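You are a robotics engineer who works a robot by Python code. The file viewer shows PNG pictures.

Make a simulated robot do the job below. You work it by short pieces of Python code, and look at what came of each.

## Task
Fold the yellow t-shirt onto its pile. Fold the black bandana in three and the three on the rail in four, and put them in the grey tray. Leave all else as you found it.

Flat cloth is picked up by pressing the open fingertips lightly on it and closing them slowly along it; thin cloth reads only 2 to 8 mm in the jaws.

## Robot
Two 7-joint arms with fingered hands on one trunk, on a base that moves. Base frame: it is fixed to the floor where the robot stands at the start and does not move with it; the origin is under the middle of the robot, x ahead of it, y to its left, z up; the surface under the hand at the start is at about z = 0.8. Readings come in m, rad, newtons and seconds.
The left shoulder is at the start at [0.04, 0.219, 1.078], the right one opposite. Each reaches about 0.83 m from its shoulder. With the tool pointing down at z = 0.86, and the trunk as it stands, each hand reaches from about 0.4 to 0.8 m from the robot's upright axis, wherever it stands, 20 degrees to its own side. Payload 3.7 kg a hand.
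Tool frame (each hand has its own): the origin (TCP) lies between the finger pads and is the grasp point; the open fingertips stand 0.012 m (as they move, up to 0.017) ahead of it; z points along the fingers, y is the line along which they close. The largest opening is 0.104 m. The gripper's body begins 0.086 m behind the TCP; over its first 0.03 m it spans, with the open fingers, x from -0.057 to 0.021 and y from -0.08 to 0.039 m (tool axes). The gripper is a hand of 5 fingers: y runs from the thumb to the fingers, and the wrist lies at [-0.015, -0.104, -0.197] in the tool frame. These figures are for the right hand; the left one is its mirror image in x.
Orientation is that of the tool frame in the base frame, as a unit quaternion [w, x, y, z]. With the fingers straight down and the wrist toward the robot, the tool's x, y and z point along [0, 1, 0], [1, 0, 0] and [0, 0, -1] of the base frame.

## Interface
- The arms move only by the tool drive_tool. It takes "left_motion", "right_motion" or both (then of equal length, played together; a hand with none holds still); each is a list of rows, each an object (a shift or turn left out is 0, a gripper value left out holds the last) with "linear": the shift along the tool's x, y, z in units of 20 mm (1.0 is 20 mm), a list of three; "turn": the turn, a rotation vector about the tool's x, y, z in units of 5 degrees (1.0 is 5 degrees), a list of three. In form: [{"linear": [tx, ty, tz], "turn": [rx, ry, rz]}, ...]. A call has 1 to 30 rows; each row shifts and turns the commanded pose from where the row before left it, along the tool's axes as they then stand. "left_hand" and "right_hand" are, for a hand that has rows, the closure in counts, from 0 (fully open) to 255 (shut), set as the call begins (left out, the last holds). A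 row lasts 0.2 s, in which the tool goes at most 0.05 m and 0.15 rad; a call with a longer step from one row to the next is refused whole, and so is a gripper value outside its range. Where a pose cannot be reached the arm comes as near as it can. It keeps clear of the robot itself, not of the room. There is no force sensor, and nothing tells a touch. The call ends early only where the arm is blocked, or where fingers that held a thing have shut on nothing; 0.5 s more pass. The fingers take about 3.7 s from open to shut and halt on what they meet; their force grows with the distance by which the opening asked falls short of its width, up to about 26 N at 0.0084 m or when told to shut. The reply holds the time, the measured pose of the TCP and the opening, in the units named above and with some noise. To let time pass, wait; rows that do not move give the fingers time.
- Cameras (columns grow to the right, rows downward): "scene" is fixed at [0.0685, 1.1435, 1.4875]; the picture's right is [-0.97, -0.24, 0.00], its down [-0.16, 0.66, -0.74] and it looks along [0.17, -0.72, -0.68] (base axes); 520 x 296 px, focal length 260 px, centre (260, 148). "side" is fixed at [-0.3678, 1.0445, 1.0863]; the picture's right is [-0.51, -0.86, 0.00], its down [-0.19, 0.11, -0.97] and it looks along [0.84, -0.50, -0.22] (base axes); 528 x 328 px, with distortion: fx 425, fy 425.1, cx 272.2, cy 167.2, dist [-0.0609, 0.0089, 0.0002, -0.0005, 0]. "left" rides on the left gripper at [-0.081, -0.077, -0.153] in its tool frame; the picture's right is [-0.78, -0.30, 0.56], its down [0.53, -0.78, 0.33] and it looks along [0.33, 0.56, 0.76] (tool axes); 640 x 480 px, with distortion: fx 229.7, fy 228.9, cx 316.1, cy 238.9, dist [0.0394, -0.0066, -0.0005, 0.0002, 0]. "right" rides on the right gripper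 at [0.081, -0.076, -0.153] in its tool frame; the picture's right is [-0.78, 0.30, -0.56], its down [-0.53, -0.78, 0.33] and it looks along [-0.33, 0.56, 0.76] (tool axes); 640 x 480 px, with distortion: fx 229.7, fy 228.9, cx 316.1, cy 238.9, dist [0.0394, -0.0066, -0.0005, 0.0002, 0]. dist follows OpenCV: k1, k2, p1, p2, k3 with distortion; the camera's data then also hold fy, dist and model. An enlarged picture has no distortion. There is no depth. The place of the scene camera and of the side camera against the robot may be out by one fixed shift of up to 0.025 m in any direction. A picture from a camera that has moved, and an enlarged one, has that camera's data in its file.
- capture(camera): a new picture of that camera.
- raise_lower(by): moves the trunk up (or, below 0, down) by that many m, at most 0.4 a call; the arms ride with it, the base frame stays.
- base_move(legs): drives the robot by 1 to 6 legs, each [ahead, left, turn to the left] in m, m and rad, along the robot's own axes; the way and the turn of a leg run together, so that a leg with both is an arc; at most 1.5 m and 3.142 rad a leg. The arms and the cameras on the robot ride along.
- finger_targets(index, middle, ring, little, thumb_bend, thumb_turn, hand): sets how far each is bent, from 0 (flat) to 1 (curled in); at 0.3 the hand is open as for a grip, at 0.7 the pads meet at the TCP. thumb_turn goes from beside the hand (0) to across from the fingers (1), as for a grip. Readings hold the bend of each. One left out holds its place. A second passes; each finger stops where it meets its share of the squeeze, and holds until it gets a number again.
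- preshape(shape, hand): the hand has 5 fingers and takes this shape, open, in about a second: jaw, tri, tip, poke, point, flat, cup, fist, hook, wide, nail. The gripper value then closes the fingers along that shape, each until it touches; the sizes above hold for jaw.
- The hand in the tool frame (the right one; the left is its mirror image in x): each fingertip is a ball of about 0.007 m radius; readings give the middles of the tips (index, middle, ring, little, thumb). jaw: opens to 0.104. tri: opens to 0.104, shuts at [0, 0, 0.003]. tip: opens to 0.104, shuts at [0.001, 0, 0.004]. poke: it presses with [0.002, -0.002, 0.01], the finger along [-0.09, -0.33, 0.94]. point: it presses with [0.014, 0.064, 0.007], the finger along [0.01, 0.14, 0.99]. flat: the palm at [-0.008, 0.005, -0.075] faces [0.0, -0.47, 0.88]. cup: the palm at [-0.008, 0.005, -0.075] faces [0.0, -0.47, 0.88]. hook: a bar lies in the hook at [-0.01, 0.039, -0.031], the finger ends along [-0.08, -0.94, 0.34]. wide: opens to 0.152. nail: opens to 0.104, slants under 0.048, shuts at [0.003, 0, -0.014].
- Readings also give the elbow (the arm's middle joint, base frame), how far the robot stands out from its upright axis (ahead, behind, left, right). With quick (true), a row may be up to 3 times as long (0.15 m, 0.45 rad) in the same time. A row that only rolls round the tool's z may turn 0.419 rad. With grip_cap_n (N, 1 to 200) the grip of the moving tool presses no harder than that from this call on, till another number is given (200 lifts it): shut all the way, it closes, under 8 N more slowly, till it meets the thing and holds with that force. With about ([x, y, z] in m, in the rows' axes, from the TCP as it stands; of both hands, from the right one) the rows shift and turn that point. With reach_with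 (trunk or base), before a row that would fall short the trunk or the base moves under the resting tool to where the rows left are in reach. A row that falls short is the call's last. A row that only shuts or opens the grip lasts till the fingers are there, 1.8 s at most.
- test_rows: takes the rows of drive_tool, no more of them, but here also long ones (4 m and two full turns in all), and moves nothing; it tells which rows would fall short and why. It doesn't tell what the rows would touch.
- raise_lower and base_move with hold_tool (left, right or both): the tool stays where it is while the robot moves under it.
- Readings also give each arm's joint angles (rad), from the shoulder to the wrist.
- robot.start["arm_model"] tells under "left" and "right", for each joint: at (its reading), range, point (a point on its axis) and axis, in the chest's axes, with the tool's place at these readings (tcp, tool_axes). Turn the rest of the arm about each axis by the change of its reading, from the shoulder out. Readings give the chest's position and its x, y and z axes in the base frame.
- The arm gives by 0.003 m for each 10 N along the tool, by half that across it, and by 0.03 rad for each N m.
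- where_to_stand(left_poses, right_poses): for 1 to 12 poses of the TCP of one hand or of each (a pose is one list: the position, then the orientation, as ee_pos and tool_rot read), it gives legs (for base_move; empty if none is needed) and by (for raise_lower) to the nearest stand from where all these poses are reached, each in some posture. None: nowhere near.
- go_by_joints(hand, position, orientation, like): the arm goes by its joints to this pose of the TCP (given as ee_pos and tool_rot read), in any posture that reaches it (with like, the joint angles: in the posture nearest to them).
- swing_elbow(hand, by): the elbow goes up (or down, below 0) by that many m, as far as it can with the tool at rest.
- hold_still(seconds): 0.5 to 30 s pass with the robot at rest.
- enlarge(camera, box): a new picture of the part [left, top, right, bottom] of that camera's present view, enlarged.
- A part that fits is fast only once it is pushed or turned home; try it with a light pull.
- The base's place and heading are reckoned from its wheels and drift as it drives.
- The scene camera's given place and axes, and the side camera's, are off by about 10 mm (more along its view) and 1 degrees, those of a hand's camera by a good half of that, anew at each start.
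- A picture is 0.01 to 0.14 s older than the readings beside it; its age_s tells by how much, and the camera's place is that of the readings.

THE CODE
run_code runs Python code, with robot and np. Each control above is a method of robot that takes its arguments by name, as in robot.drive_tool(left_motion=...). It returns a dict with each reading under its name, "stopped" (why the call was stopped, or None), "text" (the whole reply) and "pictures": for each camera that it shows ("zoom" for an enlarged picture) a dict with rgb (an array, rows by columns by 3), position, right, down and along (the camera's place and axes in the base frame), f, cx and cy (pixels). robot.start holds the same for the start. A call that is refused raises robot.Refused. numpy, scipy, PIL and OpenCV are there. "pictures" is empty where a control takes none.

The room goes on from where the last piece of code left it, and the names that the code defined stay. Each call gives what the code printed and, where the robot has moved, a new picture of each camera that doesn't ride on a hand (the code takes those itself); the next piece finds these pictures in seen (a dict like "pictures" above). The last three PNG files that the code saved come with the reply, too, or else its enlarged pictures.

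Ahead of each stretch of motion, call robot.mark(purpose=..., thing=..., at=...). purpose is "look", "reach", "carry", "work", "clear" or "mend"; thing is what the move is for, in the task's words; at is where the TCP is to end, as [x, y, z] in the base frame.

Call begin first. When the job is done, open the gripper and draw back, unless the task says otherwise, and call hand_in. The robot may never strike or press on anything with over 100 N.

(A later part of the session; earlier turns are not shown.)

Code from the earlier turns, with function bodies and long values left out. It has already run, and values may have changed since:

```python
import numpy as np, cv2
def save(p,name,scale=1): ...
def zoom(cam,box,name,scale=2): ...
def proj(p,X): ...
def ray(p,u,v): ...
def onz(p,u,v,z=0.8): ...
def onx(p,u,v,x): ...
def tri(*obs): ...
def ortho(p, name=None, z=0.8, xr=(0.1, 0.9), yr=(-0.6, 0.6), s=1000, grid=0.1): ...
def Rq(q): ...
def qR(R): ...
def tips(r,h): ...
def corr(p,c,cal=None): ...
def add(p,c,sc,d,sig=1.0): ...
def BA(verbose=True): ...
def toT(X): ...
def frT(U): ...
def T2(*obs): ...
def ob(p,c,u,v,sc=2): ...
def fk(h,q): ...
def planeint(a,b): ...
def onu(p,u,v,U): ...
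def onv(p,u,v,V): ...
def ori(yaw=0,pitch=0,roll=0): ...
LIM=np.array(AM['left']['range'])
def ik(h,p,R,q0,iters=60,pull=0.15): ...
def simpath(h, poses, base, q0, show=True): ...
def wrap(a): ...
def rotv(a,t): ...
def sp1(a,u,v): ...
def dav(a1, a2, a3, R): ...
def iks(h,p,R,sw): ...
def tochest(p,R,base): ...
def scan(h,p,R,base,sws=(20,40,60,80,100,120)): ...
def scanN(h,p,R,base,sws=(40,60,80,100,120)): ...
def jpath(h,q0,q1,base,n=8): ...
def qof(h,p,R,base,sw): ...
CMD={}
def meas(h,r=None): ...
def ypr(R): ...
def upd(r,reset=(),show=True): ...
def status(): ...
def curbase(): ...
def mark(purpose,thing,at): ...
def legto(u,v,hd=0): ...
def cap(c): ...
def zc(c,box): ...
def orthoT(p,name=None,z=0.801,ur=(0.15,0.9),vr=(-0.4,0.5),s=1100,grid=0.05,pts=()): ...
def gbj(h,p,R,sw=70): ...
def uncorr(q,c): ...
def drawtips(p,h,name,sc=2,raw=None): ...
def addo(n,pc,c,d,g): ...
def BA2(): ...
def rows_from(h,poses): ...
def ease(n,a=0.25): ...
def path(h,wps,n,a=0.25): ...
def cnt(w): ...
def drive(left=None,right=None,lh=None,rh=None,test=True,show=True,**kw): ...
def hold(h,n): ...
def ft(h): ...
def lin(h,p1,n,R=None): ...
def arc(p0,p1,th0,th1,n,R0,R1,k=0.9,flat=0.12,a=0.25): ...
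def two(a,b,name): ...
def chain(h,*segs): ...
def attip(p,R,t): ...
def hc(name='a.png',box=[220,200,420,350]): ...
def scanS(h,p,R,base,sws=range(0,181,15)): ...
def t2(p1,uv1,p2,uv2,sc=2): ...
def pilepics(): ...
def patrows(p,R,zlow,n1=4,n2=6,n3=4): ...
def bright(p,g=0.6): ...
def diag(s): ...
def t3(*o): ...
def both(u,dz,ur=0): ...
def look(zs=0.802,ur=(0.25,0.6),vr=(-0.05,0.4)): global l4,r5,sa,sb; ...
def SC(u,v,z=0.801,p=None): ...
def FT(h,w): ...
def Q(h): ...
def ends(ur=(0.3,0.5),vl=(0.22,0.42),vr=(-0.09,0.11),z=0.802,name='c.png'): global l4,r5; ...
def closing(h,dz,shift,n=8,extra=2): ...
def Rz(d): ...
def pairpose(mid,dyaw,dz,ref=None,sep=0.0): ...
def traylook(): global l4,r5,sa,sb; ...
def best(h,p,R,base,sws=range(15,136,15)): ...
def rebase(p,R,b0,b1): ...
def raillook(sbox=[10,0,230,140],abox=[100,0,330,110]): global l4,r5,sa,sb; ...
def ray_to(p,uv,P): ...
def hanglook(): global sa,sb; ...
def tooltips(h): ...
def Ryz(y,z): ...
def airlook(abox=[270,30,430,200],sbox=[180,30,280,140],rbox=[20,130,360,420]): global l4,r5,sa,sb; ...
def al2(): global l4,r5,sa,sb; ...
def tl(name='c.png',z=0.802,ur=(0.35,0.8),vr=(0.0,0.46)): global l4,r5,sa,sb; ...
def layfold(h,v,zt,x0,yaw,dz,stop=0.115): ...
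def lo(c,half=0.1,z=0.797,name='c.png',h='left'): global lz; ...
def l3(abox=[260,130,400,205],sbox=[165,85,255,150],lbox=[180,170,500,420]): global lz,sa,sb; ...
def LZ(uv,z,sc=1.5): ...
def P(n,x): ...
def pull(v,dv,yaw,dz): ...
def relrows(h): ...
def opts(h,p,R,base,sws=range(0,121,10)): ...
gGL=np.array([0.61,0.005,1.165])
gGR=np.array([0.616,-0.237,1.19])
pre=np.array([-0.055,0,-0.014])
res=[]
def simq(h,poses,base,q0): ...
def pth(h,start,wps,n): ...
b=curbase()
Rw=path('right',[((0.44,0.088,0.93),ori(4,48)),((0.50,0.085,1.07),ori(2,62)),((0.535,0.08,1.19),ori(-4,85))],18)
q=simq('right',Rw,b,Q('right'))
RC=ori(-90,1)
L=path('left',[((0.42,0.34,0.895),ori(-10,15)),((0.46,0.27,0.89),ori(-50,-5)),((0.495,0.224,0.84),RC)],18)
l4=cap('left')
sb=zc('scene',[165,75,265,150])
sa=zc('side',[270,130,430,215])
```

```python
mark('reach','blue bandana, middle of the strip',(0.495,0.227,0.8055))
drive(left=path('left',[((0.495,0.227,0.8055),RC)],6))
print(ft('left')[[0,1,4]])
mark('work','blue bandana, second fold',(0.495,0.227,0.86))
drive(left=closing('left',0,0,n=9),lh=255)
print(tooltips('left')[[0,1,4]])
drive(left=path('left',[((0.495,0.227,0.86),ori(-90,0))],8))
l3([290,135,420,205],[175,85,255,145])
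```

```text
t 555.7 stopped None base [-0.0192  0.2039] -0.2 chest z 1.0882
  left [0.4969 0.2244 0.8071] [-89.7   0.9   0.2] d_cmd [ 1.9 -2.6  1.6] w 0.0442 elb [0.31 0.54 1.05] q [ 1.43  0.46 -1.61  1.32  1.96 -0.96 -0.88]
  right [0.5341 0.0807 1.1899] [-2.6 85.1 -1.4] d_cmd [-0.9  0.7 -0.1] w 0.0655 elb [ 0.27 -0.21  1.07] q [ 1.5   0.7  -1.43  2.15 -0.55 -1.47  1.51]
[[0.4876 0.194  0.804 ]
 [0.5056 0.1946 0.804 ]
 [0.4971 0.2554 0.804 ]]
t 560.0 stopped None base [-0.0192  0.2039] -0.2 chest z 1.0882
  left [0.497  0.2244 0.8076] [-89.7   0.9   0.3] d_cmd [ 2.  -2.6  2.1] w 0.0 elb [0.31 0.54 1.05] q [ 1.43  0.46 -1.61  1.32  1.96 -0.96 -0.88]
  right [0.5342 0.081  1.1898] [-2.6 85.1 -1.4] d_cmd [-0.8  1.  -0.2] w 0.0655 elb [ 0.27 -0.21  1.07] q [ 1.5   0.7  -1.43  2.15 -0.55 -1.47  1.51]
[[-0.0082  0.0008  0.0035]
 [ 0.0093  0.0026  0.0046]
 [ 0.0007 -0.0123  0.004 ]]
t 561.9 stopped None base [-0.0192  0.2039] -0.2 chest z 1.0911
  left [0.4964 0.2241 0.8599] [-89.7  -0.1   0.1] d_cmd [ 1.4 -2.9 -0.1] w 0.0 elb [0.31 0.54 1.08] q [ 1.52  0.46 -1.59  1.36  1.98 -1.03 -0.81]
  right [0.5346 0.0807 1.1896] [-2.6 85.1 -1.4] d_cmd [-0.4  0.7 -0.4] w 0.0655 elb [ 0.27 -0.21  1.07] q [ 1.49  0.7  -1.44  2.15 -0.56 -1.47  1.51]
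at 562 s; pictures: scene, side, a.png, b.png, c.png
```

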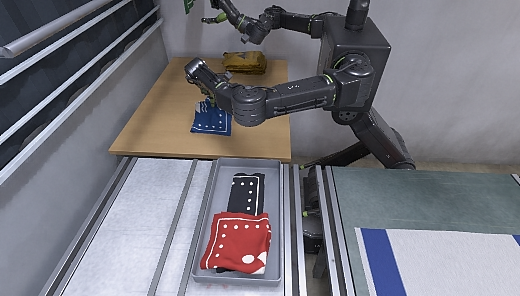

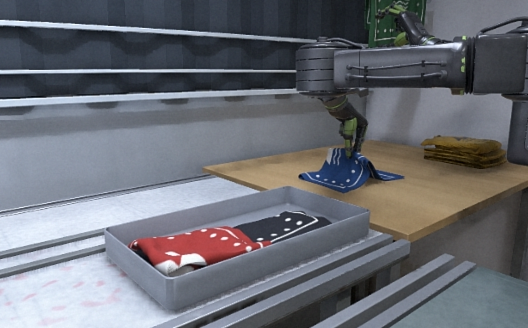

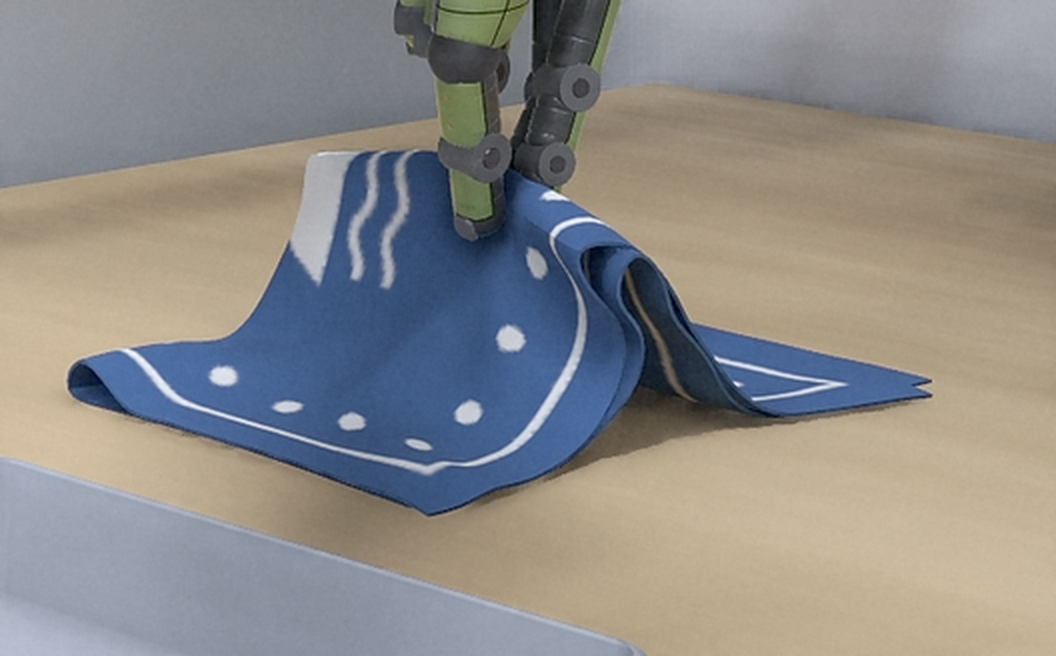

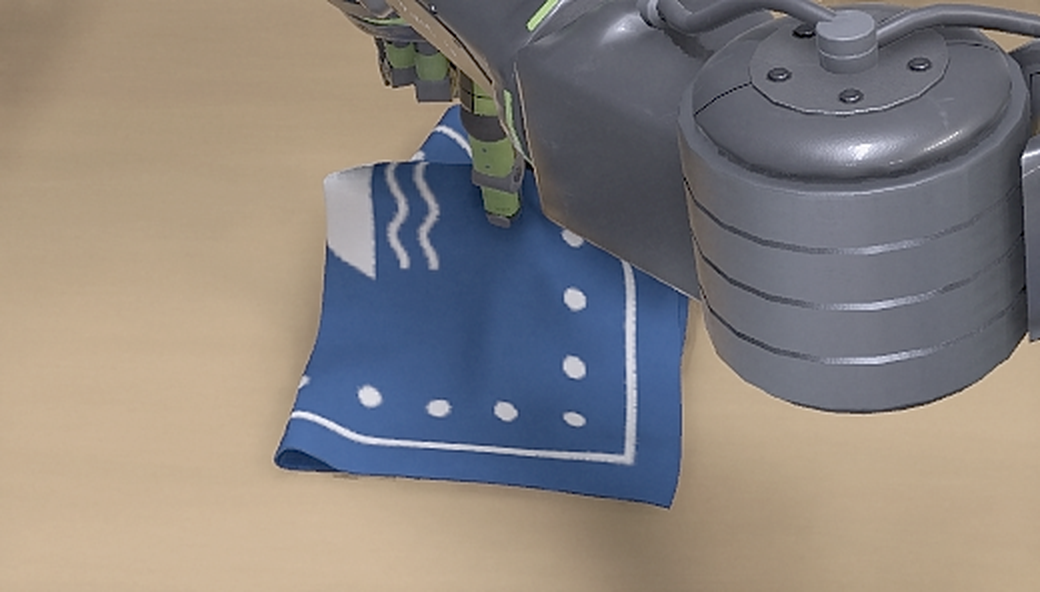

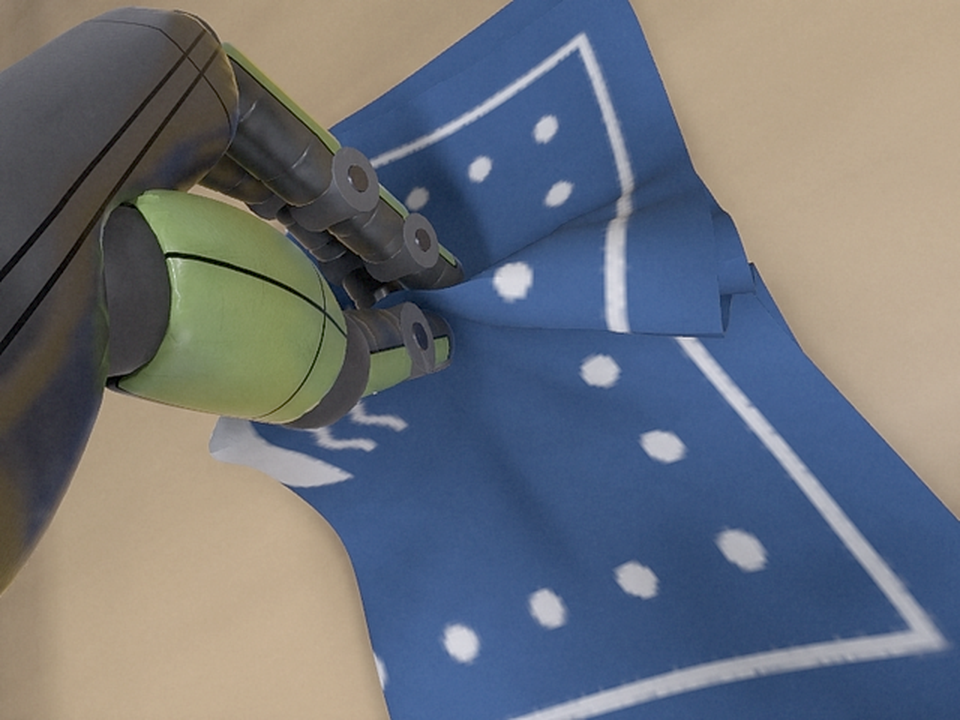

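```python
L=path('left',[((0.493,0.229,0.93),ori(-90,-3)),((0.478,0.26,1.005),ori(-90,-8)),((0.385,0.48,1.025),ori(-90,-10)),((0.33,0.66,1.015),ori(-90,-10))],28)
q=simq('left',L,curbase(),Q('left'))
L2=pth('left',L[-1],[((0.325,0.70,0.975),ori(-90,-10)),((0.325,0.62,0.92),ori(-90,-22)),((0.325,0.555,0.86),ori(-90,-32))],14)
simq('left',L2,curbase(),q)
print(robot.test_rows(left_motion=rows_from('left',L+L2[6::7]))['text'][:200])
```

```text
left err 0.000 margin 0.13 elb v 0.539..0.731 z>=1.080 wr z>=1.066 qend [ 1.96  1.45 -1.57  1.52  2.1  -1.88 -1.32] elbend [0.07 0.73 1.12]
  left err 0.000 margin 0.12 elb v 0.722..0.734 z>=1.102 wr z>=1.083 qend [ 1.76  1.34 -1.82  2.08  1.64 -1.43 -0.83] elbend [0.11 0.72 1.11]
every row is in reach
left fingertips at the last pose, as now bent (base frame): [[0.224, 0.597, 0.856], [0.242, 0.598, 0.855], [0.263, 0.57, 0.918], [0.275, 0.571, 0.922], [0.232, 0.608, 0.862]]
at 562 s; pictures: scene, side
```

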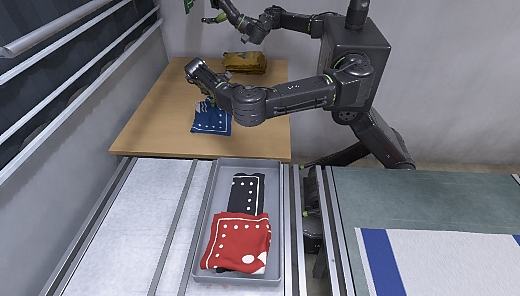

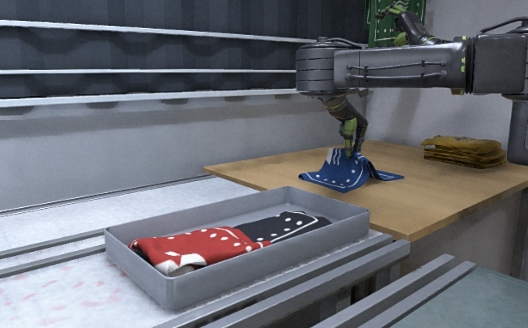

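```python
mark('carry','blue bandana to the grey tray',L[-1][0])
drive(left=L)
l3([110,70,380,300],[170,110,320,280],[200,180,580,470])
```

```text
t 568.5 stopped None base [-0.0192  0.2039] -0.2 chest z 1.0893
  left [0.3298 0.6573 1.0143] [-90.  -10.1   0.1] d_cmd [-0.2 -2.7 -0.7] w 0.0 elb [0.07 0.73 1.11] q [ 1.88  1.44 -1.47  1.54  2.09 -1.89 -1.28]
  right [0.535  0.0822 1.1898] [-1.9 85.  -1.9] d_cmd [ 0.   2.2 -0.2] w 0.0655 elb [ 0.27 -0.21  1.07] q [ 1.49  0.7  -1.43  2.15 -0.56 -1.46  1.51]
at 570 s; pictures: scene, side, a.png, b.png, c.png
```

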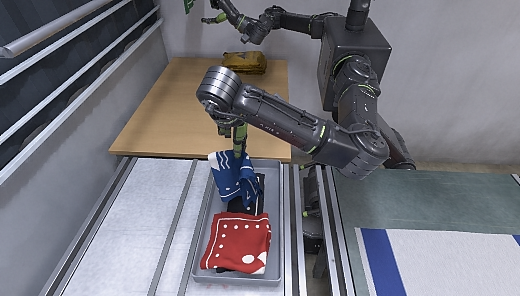

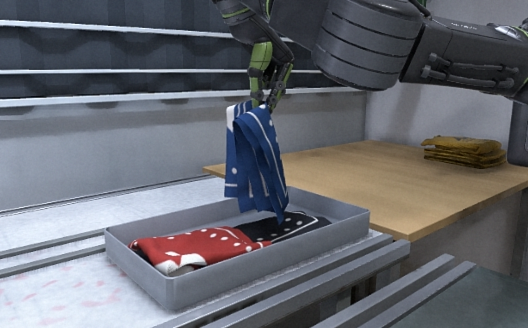

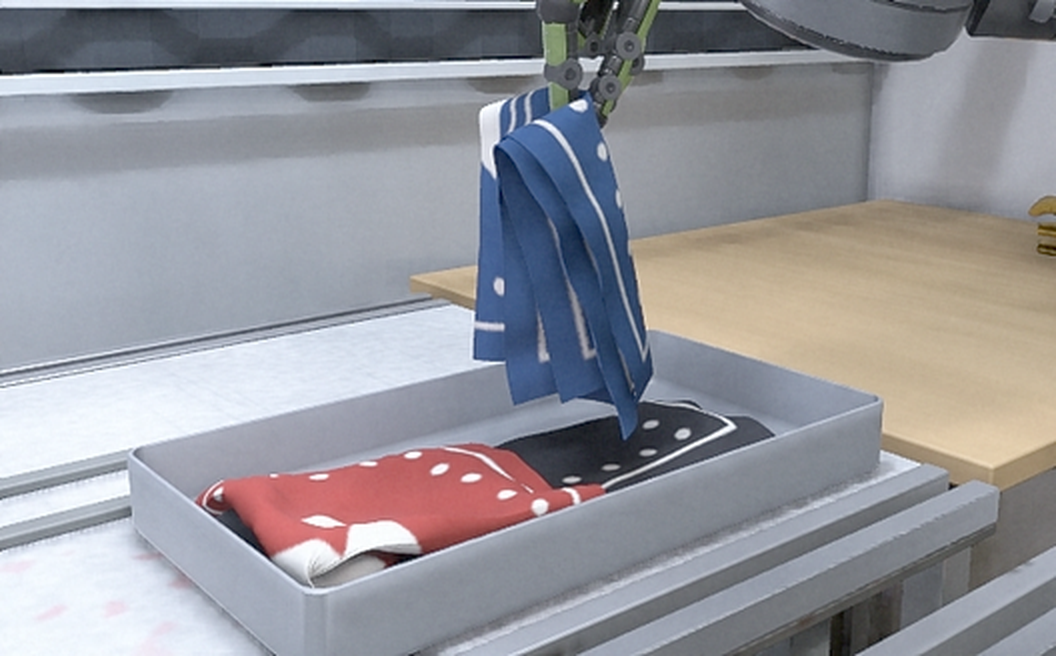

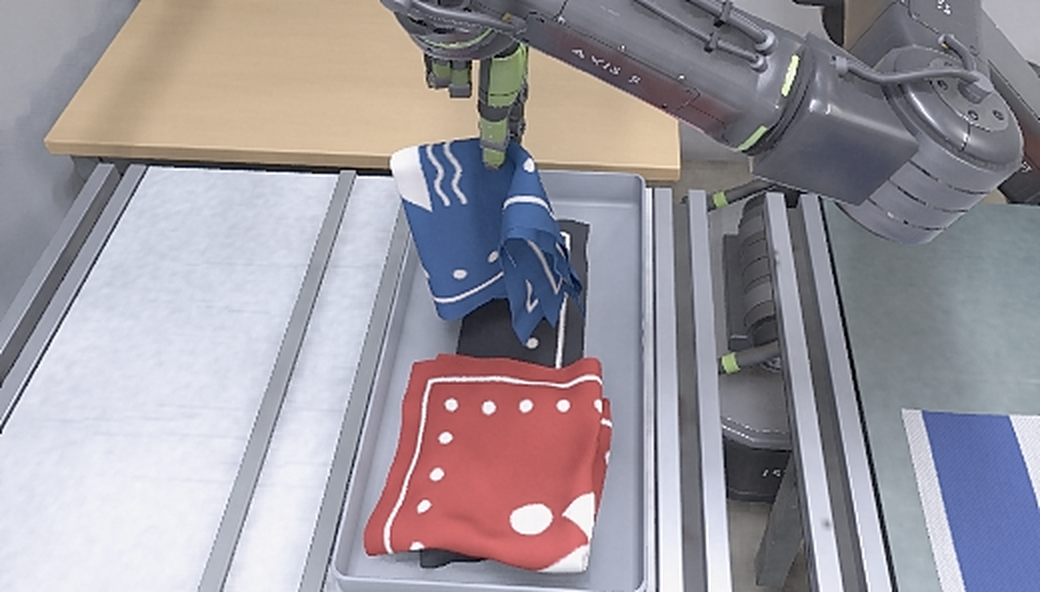

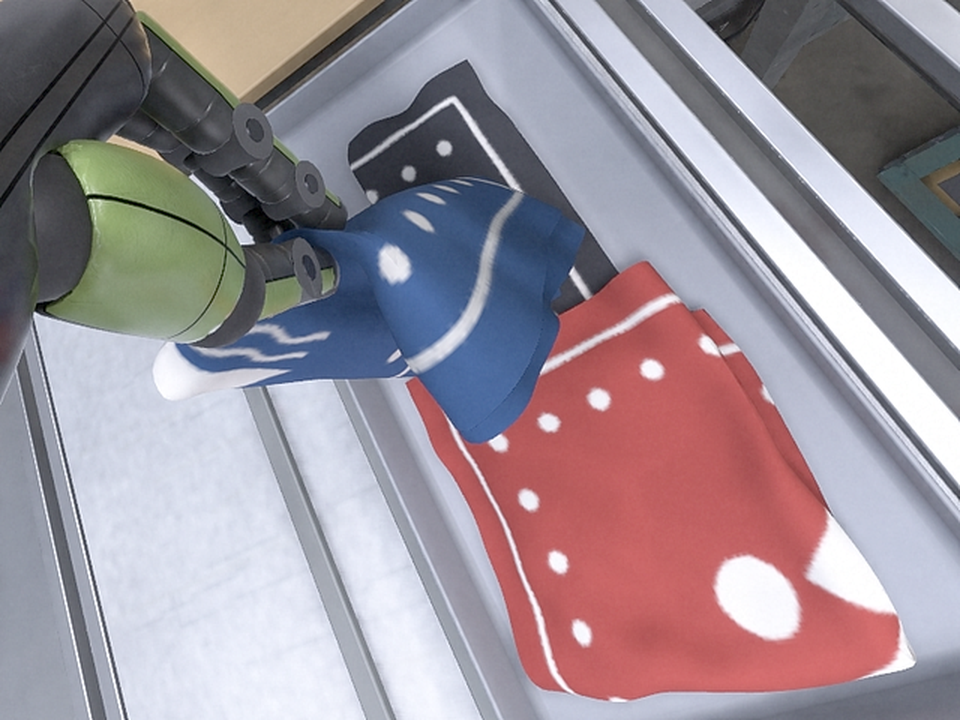

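```python
for n,a,b_ in [('c1',(527,345),(513,404)),('c2',(555,327),(562,404)),('c3',(567,297),(625,438)),('c4',(583,290),(650,390)),('c3b',(555,327),(625,438)),('c2b',(527,345),(562,404)),('far bottom',(441,319),(474,358)),('far top',(393,155),(484,108)),('ridge near',(505,243),(497,146))]:
    P(n,t2(sb,a,sa,b_))
for n,uv in [('red R near',(598,358)),('red R far',(440,355)),('black end',(588,222))]: print(n,SC(*uv,z=0.82).round(3))
for n,uv in [('rim nearR',(643,177)),('rim R mid',(545,172))]: print(n,SC(*uv,z=0.844).round(3))
```

```text
c1 [0.3148 0.7159 0.8651] [0.0017 0.0017]
c2 [0.2942 0.6986 0.8666] [0.0014 0.0014]
c3 [0.2894 0.6534 0.8397] [0.0048 0.0048]
c4 [0.2724 0.6587 0.8695] [0.0027 0.0027]
c3b [0.2924 0.6657 0.8343] [0.0086 0.0086]
c2b [0.3116 0.6973 0.8557] [0.0099 0.0099]
far bottom [0.3842 0.6968 0.8698] [0.0009 0.0009]
far top [0.4111 0.6646 1.0161] [0.0023 0.0023]
ridge near [0.3224 0.7229 1.0033] [0.0026 0.0026]
red R near [0.259 0.693 0.82 ]
red R far [0.39  0.699 0.82 ]
black end [0.275 0.546 0.82 ]
rim nearR [0.224 0.507 0.844]
rim R mid [0.319 0.506 0.844]
at 570 s; pictures: none, as the robot has not moved
```

```python
L=path('left',[((0.327,0.690,1.012),ori(-90,-34))],8)
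simq('left',L,curbase(),Q('left'))
mark('carry','blue bandana into the grey tray',L[-1][0])
drive(left=L)
l3([110,70,380,300],[170,110,320,280],[200,180,580,470])
```

```text
left err 0.000 margin 0.06 elb v 0.731..0.732 z>=1.112 wr z>=1.229 qend [ 2.01  1.42 -1.6   1.71  1.75 -1.95 -1.24] elbend [0.08 0.73 1.12]
t 572.1 stopped None base [-0.0192  0.2039] -0.2 chest z 1.0893
  left [0.3271 0.6868 1.0115] [-89.9 -34.    0.1] d_cmd [ 0.1 -3.2 -0.5] w 0.0 elb [0.08 0.73 1.11] q [ 1.9   1.42 -1.46  1.72  1.75 -1.97 -1.21]
  right [0.5348 0.0823 1.1899] [-1.9 85.  -1.9] d_cmd [-0.2  2.3 -0.1] w 0.0655 elb [ 0.27 -0.21  1.07] q [ 1.49  0.7  -1.43  2.15 -0.56 -1.47  1.51]
at 573 s; pictures: scene, side, a.png, b.png, c.png
```

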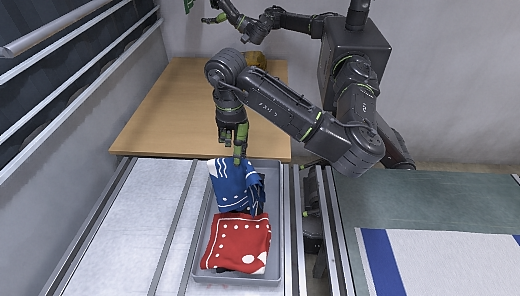

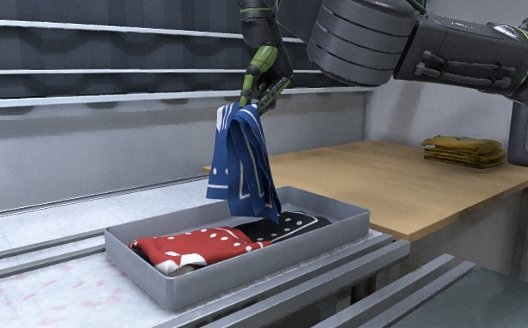

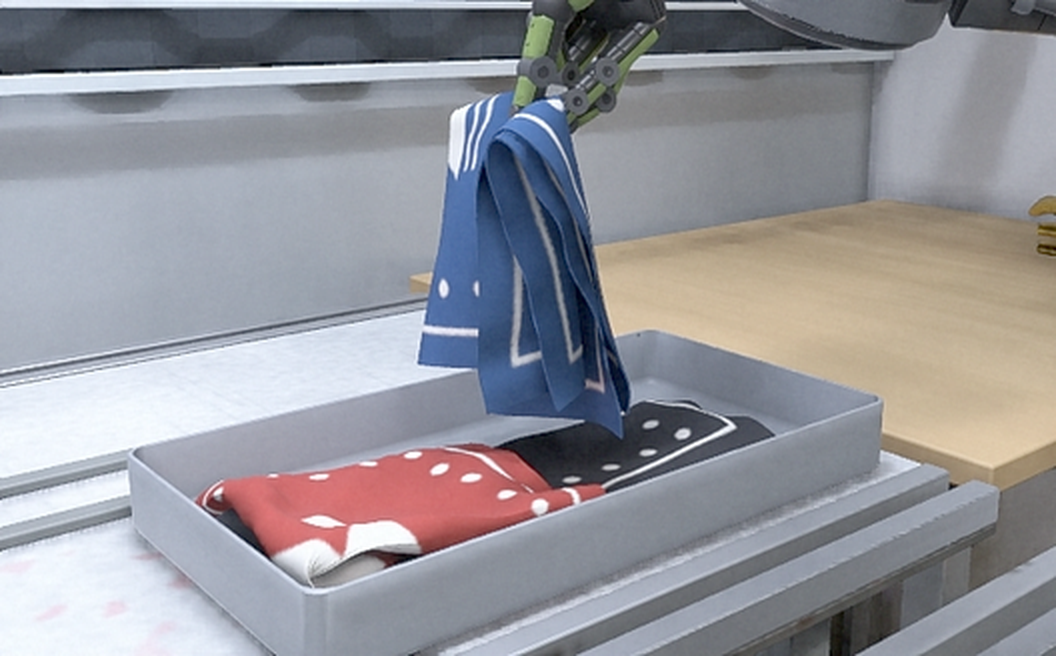

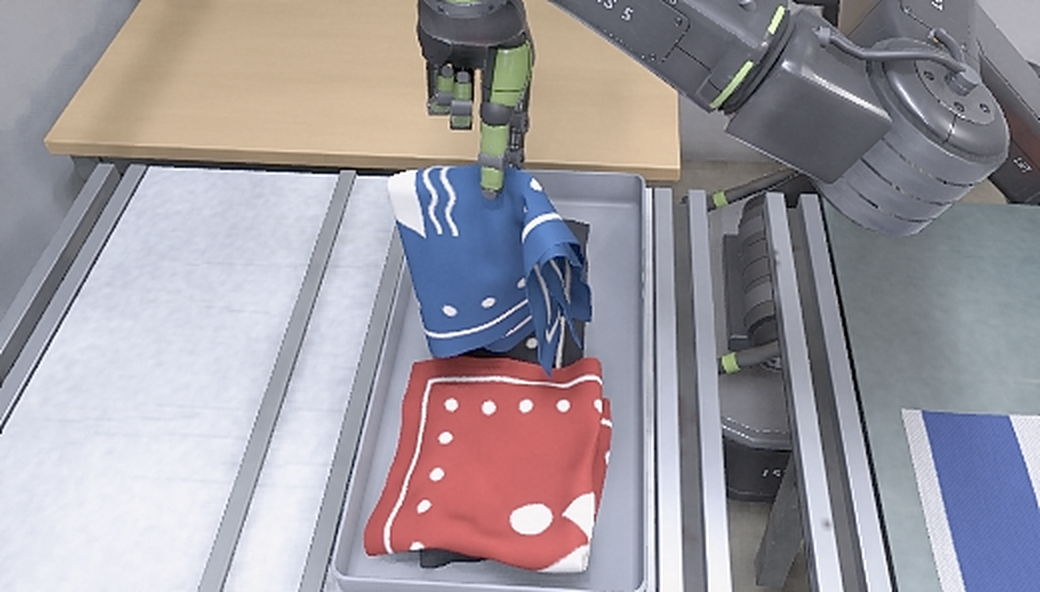

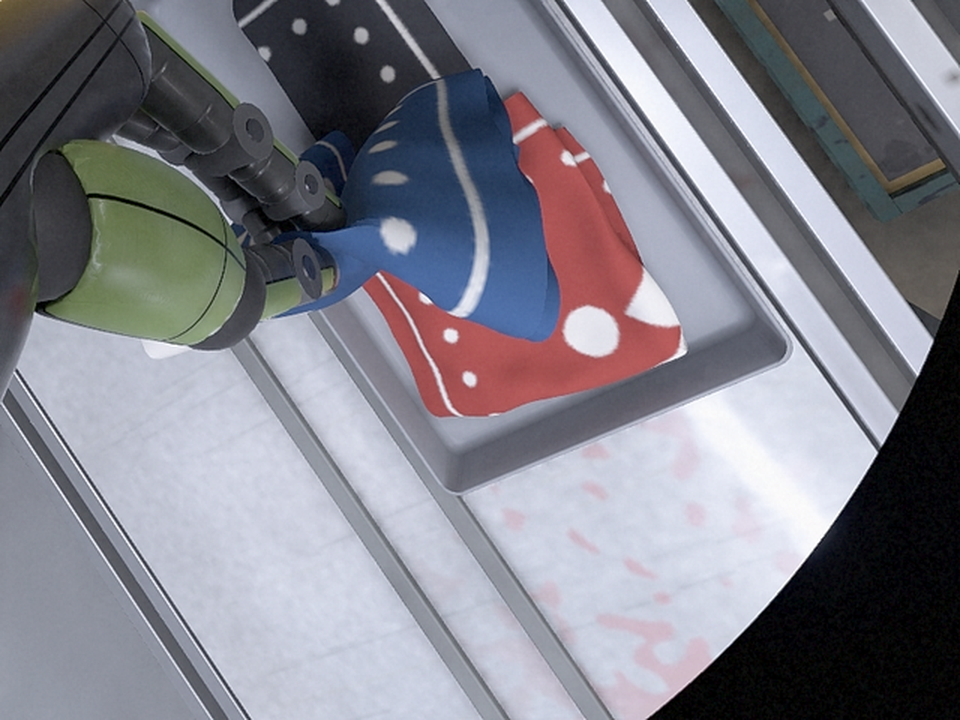

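```python
for n,a,b_ in [('c1',(547,374),(487,413)),('c2',(585,353),(555,414)),('c3',(591,318),(622,436)),('far bottom',(433,357),(418,365)),('far top',(389,178),(453,113)),('ridge near',(531,265),(490,142))]:
    P(n,t2(sb,a,sa,b_))
r5=zc('right',[0,200,320,440]); save(bright(cap('right'),0.8),'c.png',1.5)
sb=zc('scene',[200,150,280,225]); save(bright(sb,0.7),'b.png',2)
sa=zc('side',[160,90,360,235]); save(bright(sa,0.7),'a.png',2)
```

```text
c1 [0.2967 0.7449 0.8717] [0.0022 0.0022]
c2 [0.2687 0.7241 0.8733] [0.0005 0.0005]
c3 [0.2667 0.6786 0.8519] [0.002 0.002]
far bottom [0.3837 0.7348 0.8735] [0. 0.]
far top [0.4098 0.6868 1.0149] [0.0031 0.0031]
ridge near [0.3023 0.7425 1.008 ] [0.0038 0.0038]
at 573 s; pictures: c.png, b.png, a.png
```

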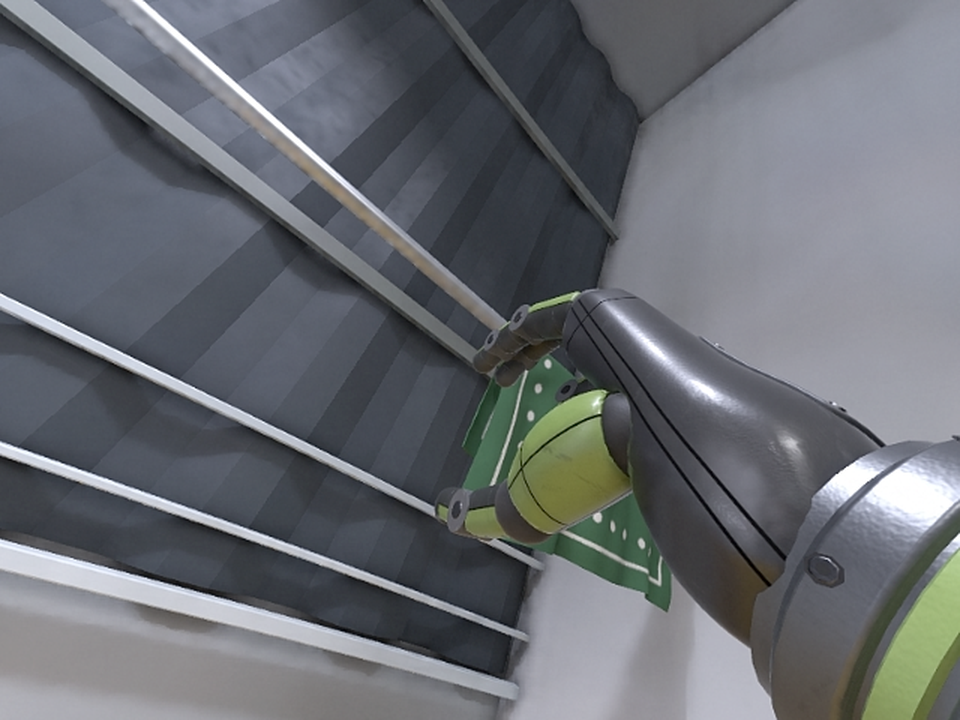

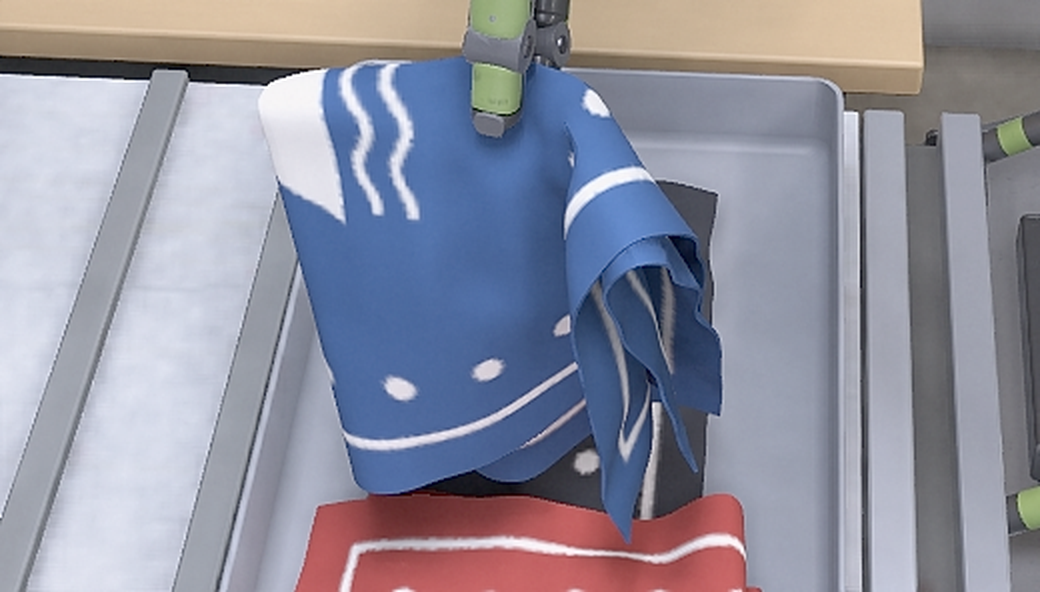

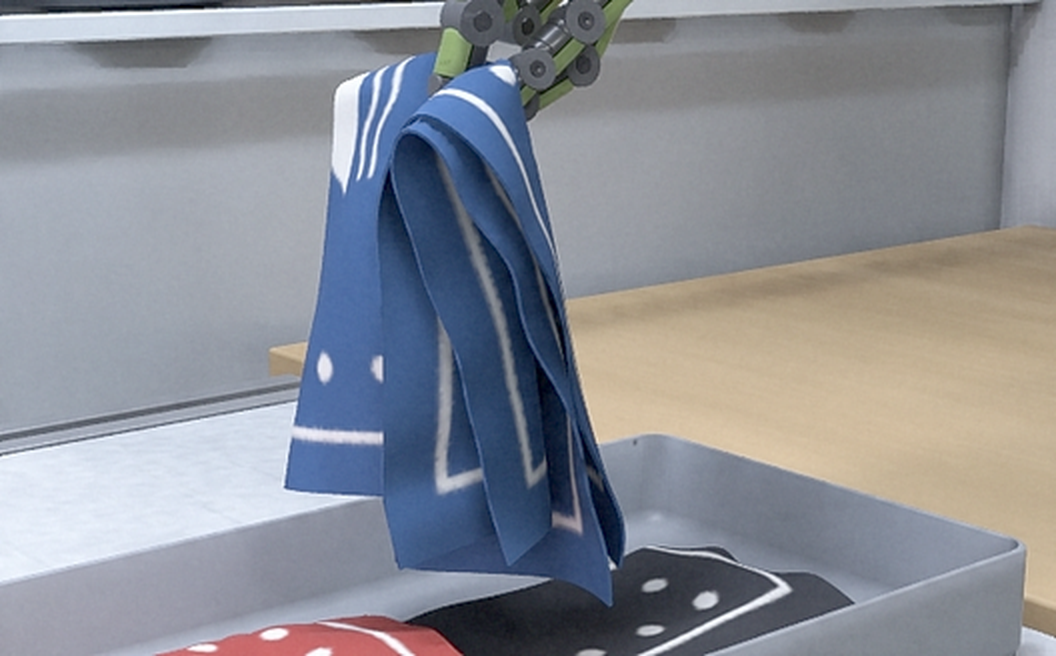

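```python
L=path('left',[((0.327,0.668,0.975),ori(-90,-35)),((0.327,0.612,0.927),ori(-90,-37)),((0.327,0.572,0.882),ori(-90,-39)),((0.327,0.556,0.856),ori(-90,-40))],16)
simq('left',L,curbase(),Q('left'))
mark('carry','blue bandana into the grey tray',L[-1][0])
drive(left=L)
l3([170,140,380,275],[195,140,295,235],[200,180,580,470])
```

```text
left err 0.000 margin 0.06 elb v 0.715..0.732 z>=1.106 wr z>=1.074 qend [ 1.74  1.25 -1.83  2.11  1.54 -1.5  -0.72] elbend [0.14 0.72 1.11]
t 576.5 stopped None base [-0.0192  0.2039] -0.2 chest z 1.0896
  left [0.3279 0.5523 0.8557] [-89.7 -39.9   0.3] d_cmd [ 0.9 -3.7 -0.3] w 0.0 elb [0.14 0.72 1.1 ] q [ 1.64  1.25 -1.7   2.12  1.52 -1.54 -0.7 ]
  right [0.535  0.0822 1.1898] [-1.9 85.  -1.9] d_cmd [ 0.   2.2 -0.2] w 0.0655 elb [ 0.27 -0.21  1.07] q [ 1.49  0.7  -1.43  2.15 -0.56 -1.47  1.51]
at 577 s; pictures: scene, side, a.png, b.png, c.png
```

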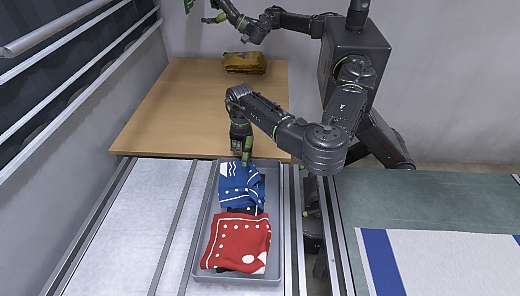

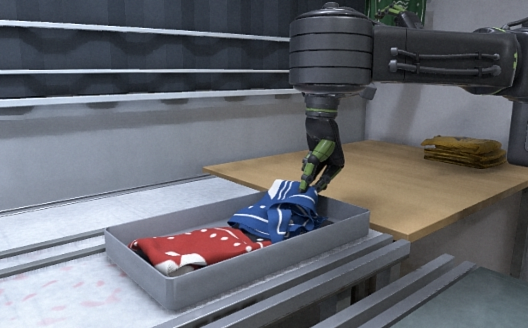

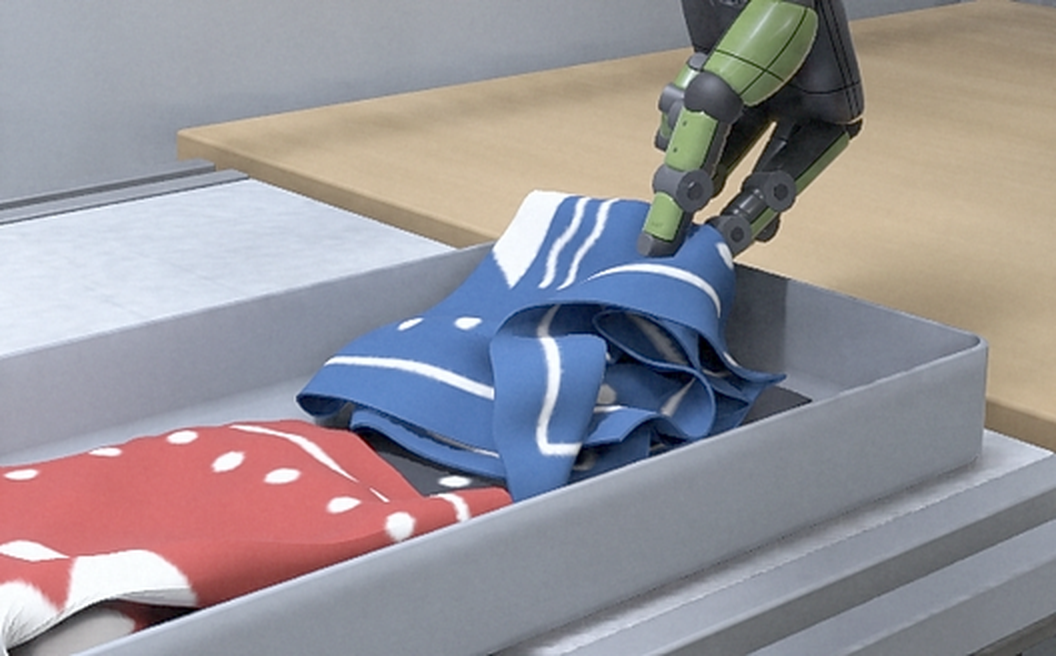

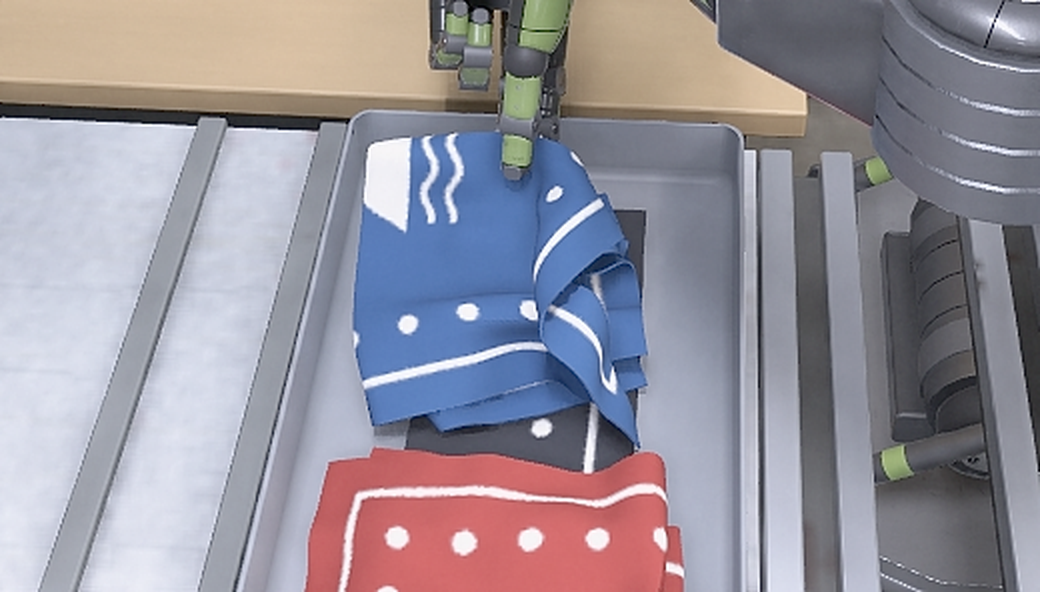

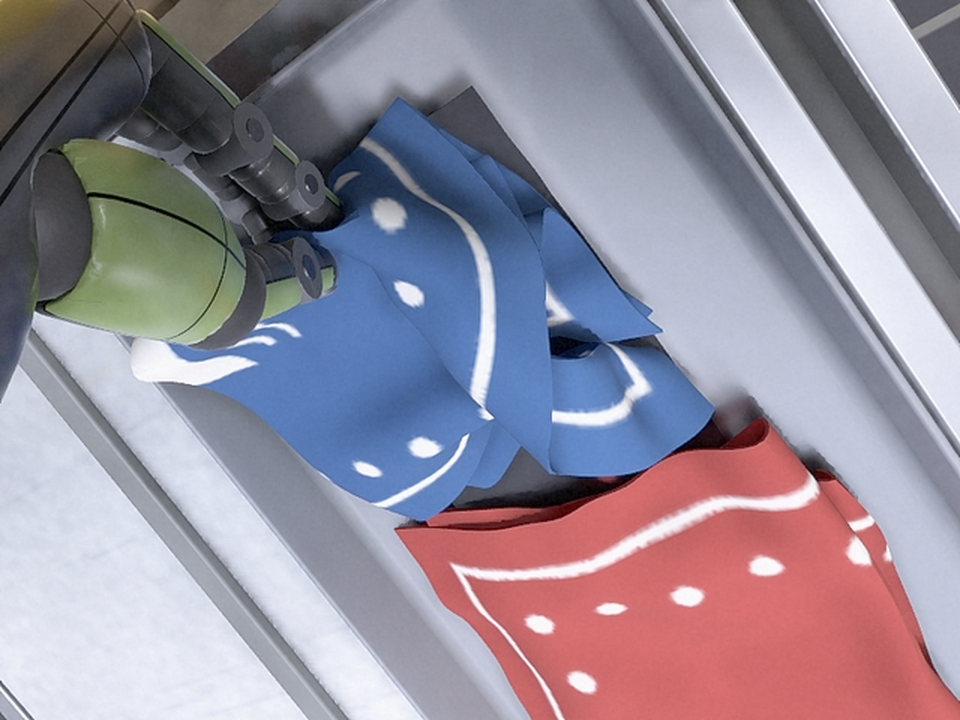

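```python
for base in [(-0.02,0.204,0,1.09),(-0.02,0.204,0,1.17),(-0.02,0.204,0,1.23),(-0.02,0.204,0,1.29),(-0.02,0.204,12,1.17),(-0.02,0.204,20,1.17)]:
    print(base,[best('left',p,ori(-90,pt),base) for p,pt in [((0.327,0.74,1.02),-40),((0.327,0.74,1.02),-60),((0.327,0.66,0.96),-55),((0.327,0.555,0.868),-60),((0.327,0.555,0.868),-75)]])
for n,a,b_ in [('c1',(638,447),(515,500)),('top far corner',(373,424),(298,405)),('ridge far',(370,148),(535,192)),('hem arch',(547,310),(495,340))]:
    P(n,t2(sb,a,sa,b_))
for n,uv in [('c3',(646,386)),('c4',(646,354)),('bottom far',(436,430))]: print(n,SC(*uv,z=0.82).round(3))
```

```text
(-0.02, 0.204, 0, 1.09) ['D0.45 m0.01@75', 'D0.40 m0.11@90', 'D0.36 m0.15@90', 'D0.33 m0.36@105', 'D0.33 m0.23@120']
(-0.02, 0.204, 0, 1.17) ['D0.43 m0.12@75', 'D0.38 m0.21@90', 'D0.35 m0.26@90', 'D0.34 m0.43@105', 'D0.36 m0.23@120']
(-0.02, 0.204, 0, 1.23) ['D0.42 m0.41@90', 'D0.38 m0.29@90', 'D0.36 m0.36@105', 'D0.37 m0.52@105', 'D0.39 m0.29@105']
(-0.02, 0.204, 0, 1.29) ['D0.43 m0.50@90', 'D0.39 m0.37@90', 'D0.38 m0.56@105', 'D0.40 m0.59@105', 'D0.42 m0.38@105']
(-0.02, 0.204, 12, 1.17) ['D0.46 m0.33@90', 'D0.42 m0.42@105', 'D0.39 m0.48@105', 'D0.39 m0.46@105', 'D0.40 m0.31@120']
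(-0.02, 0.204, 20, 1.17) ['D0.49 m0.50@105', 'D0.45 m0.43@105', 'D0.42 m0.49@105', 'D0.42 m0.48@105', 'D0.43 m0.35@120']
c1 [0.2686 0.6902 0.8208] [0.0007 0.0007]
top far corner [0.3951 0.684  0.8149] [0.0009 0.0009]
ridge far [0.4131 0.5564 0.8692] [0.0001 0.0001]
hem arch [0.3173 0.6499 0.8563] [0.0068 0.0068]
c3 [0.267 0.656 0.82 ]
c4 [0.268 0.638 0.82 ]
bottom far [0.364 0.688 0.82 ]
at 577 s; pictures: none, as the robot has not moved
```

```python
mark('mend','blue bandana, lay it again',(0.327,0.735,1.03))
r=robot.raise_lower(by=0.14,hold_tool='left'); print(r['text'][:200]); upd(r,('right',))
L=path('left',[((0.327,0.60,0.925),ori(-90,-44)),((0.327,0.675,1.0),ori(-90,-52)),((0.327,0.735,1.035),ori(-90,-60))],14)
simq('left',L,curbase(),Q('left'))
drive(left=L)
l3([110,70,380,300],[170,110,320,280],[200,180,580,470])
```

```text
t: 579.5
left_ee_pos: [0.2345, 0.5977, 0.8554]
left_tool_rot: [-0.339, 0.937, 0.076, -0.028]
left_gripper_width: 0.0
left_shape: tri
left_bend: [0.7, 0.71, 1.0, 1.0, 0.7, 1.0]
left_fingertips: [[-0.00
t 579.5 stopped None base [-0.0192  0.2039] -0.2 chest z 1.2278
  left [0.327  0.5525 0.8554] [-90.  -39.8  -0.1] d_cmd [ 0.  -3.5 -0.6] w 0.0 elb [0.16 0.7  1.2 ] q [ 1.38  1.16 -1.88  1.99  1.25 -1.21 -0.65]
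  right [0.5344 0.0824 1.33  ] [-1.4 84.9 -2.6] d_cmd [0. 0. 0.] w 0.0655 elb [ 0.27 -0.21  1.21] q [ 1.5   0.7  -1.44  2.16 -0.55 -1.47  1.51]
  left err 0.000 margin 0.29 elb v 0.705..0.733 z>=1.198 wr z>=1.081 qend [ 1.74  1.47 -1.77  1.94  1.22 -1.72 -1.11] elbend [0.07 0.73 1.23]
t 582.8 stopped None base [-0.0192  0.2039] -0.2 chest z 1.2304
  left [0.3265 0.7323 1.0345] [-89.6 -59.8   0.1] d_cmd [-0.5 -2.7 -0.5] w 0.0 elb [0.07 0.73 1.23] q [ 1.68  1.46 -1.71  1.96  1.22 -1.73 -1.09]
  right [0.535  0.0826 1.3301] [-1.4 84.9 -2.6] d_cmd [0.6 0.2 0.1] w 0.0655 elb [ 0.27 -0.21  1.22] q [ 1.5   0.7  -1.44  2.15 -0.56 -1.47  1.51]
at 585 s; pictures: scene, side, a.png, b.png, c.png
```

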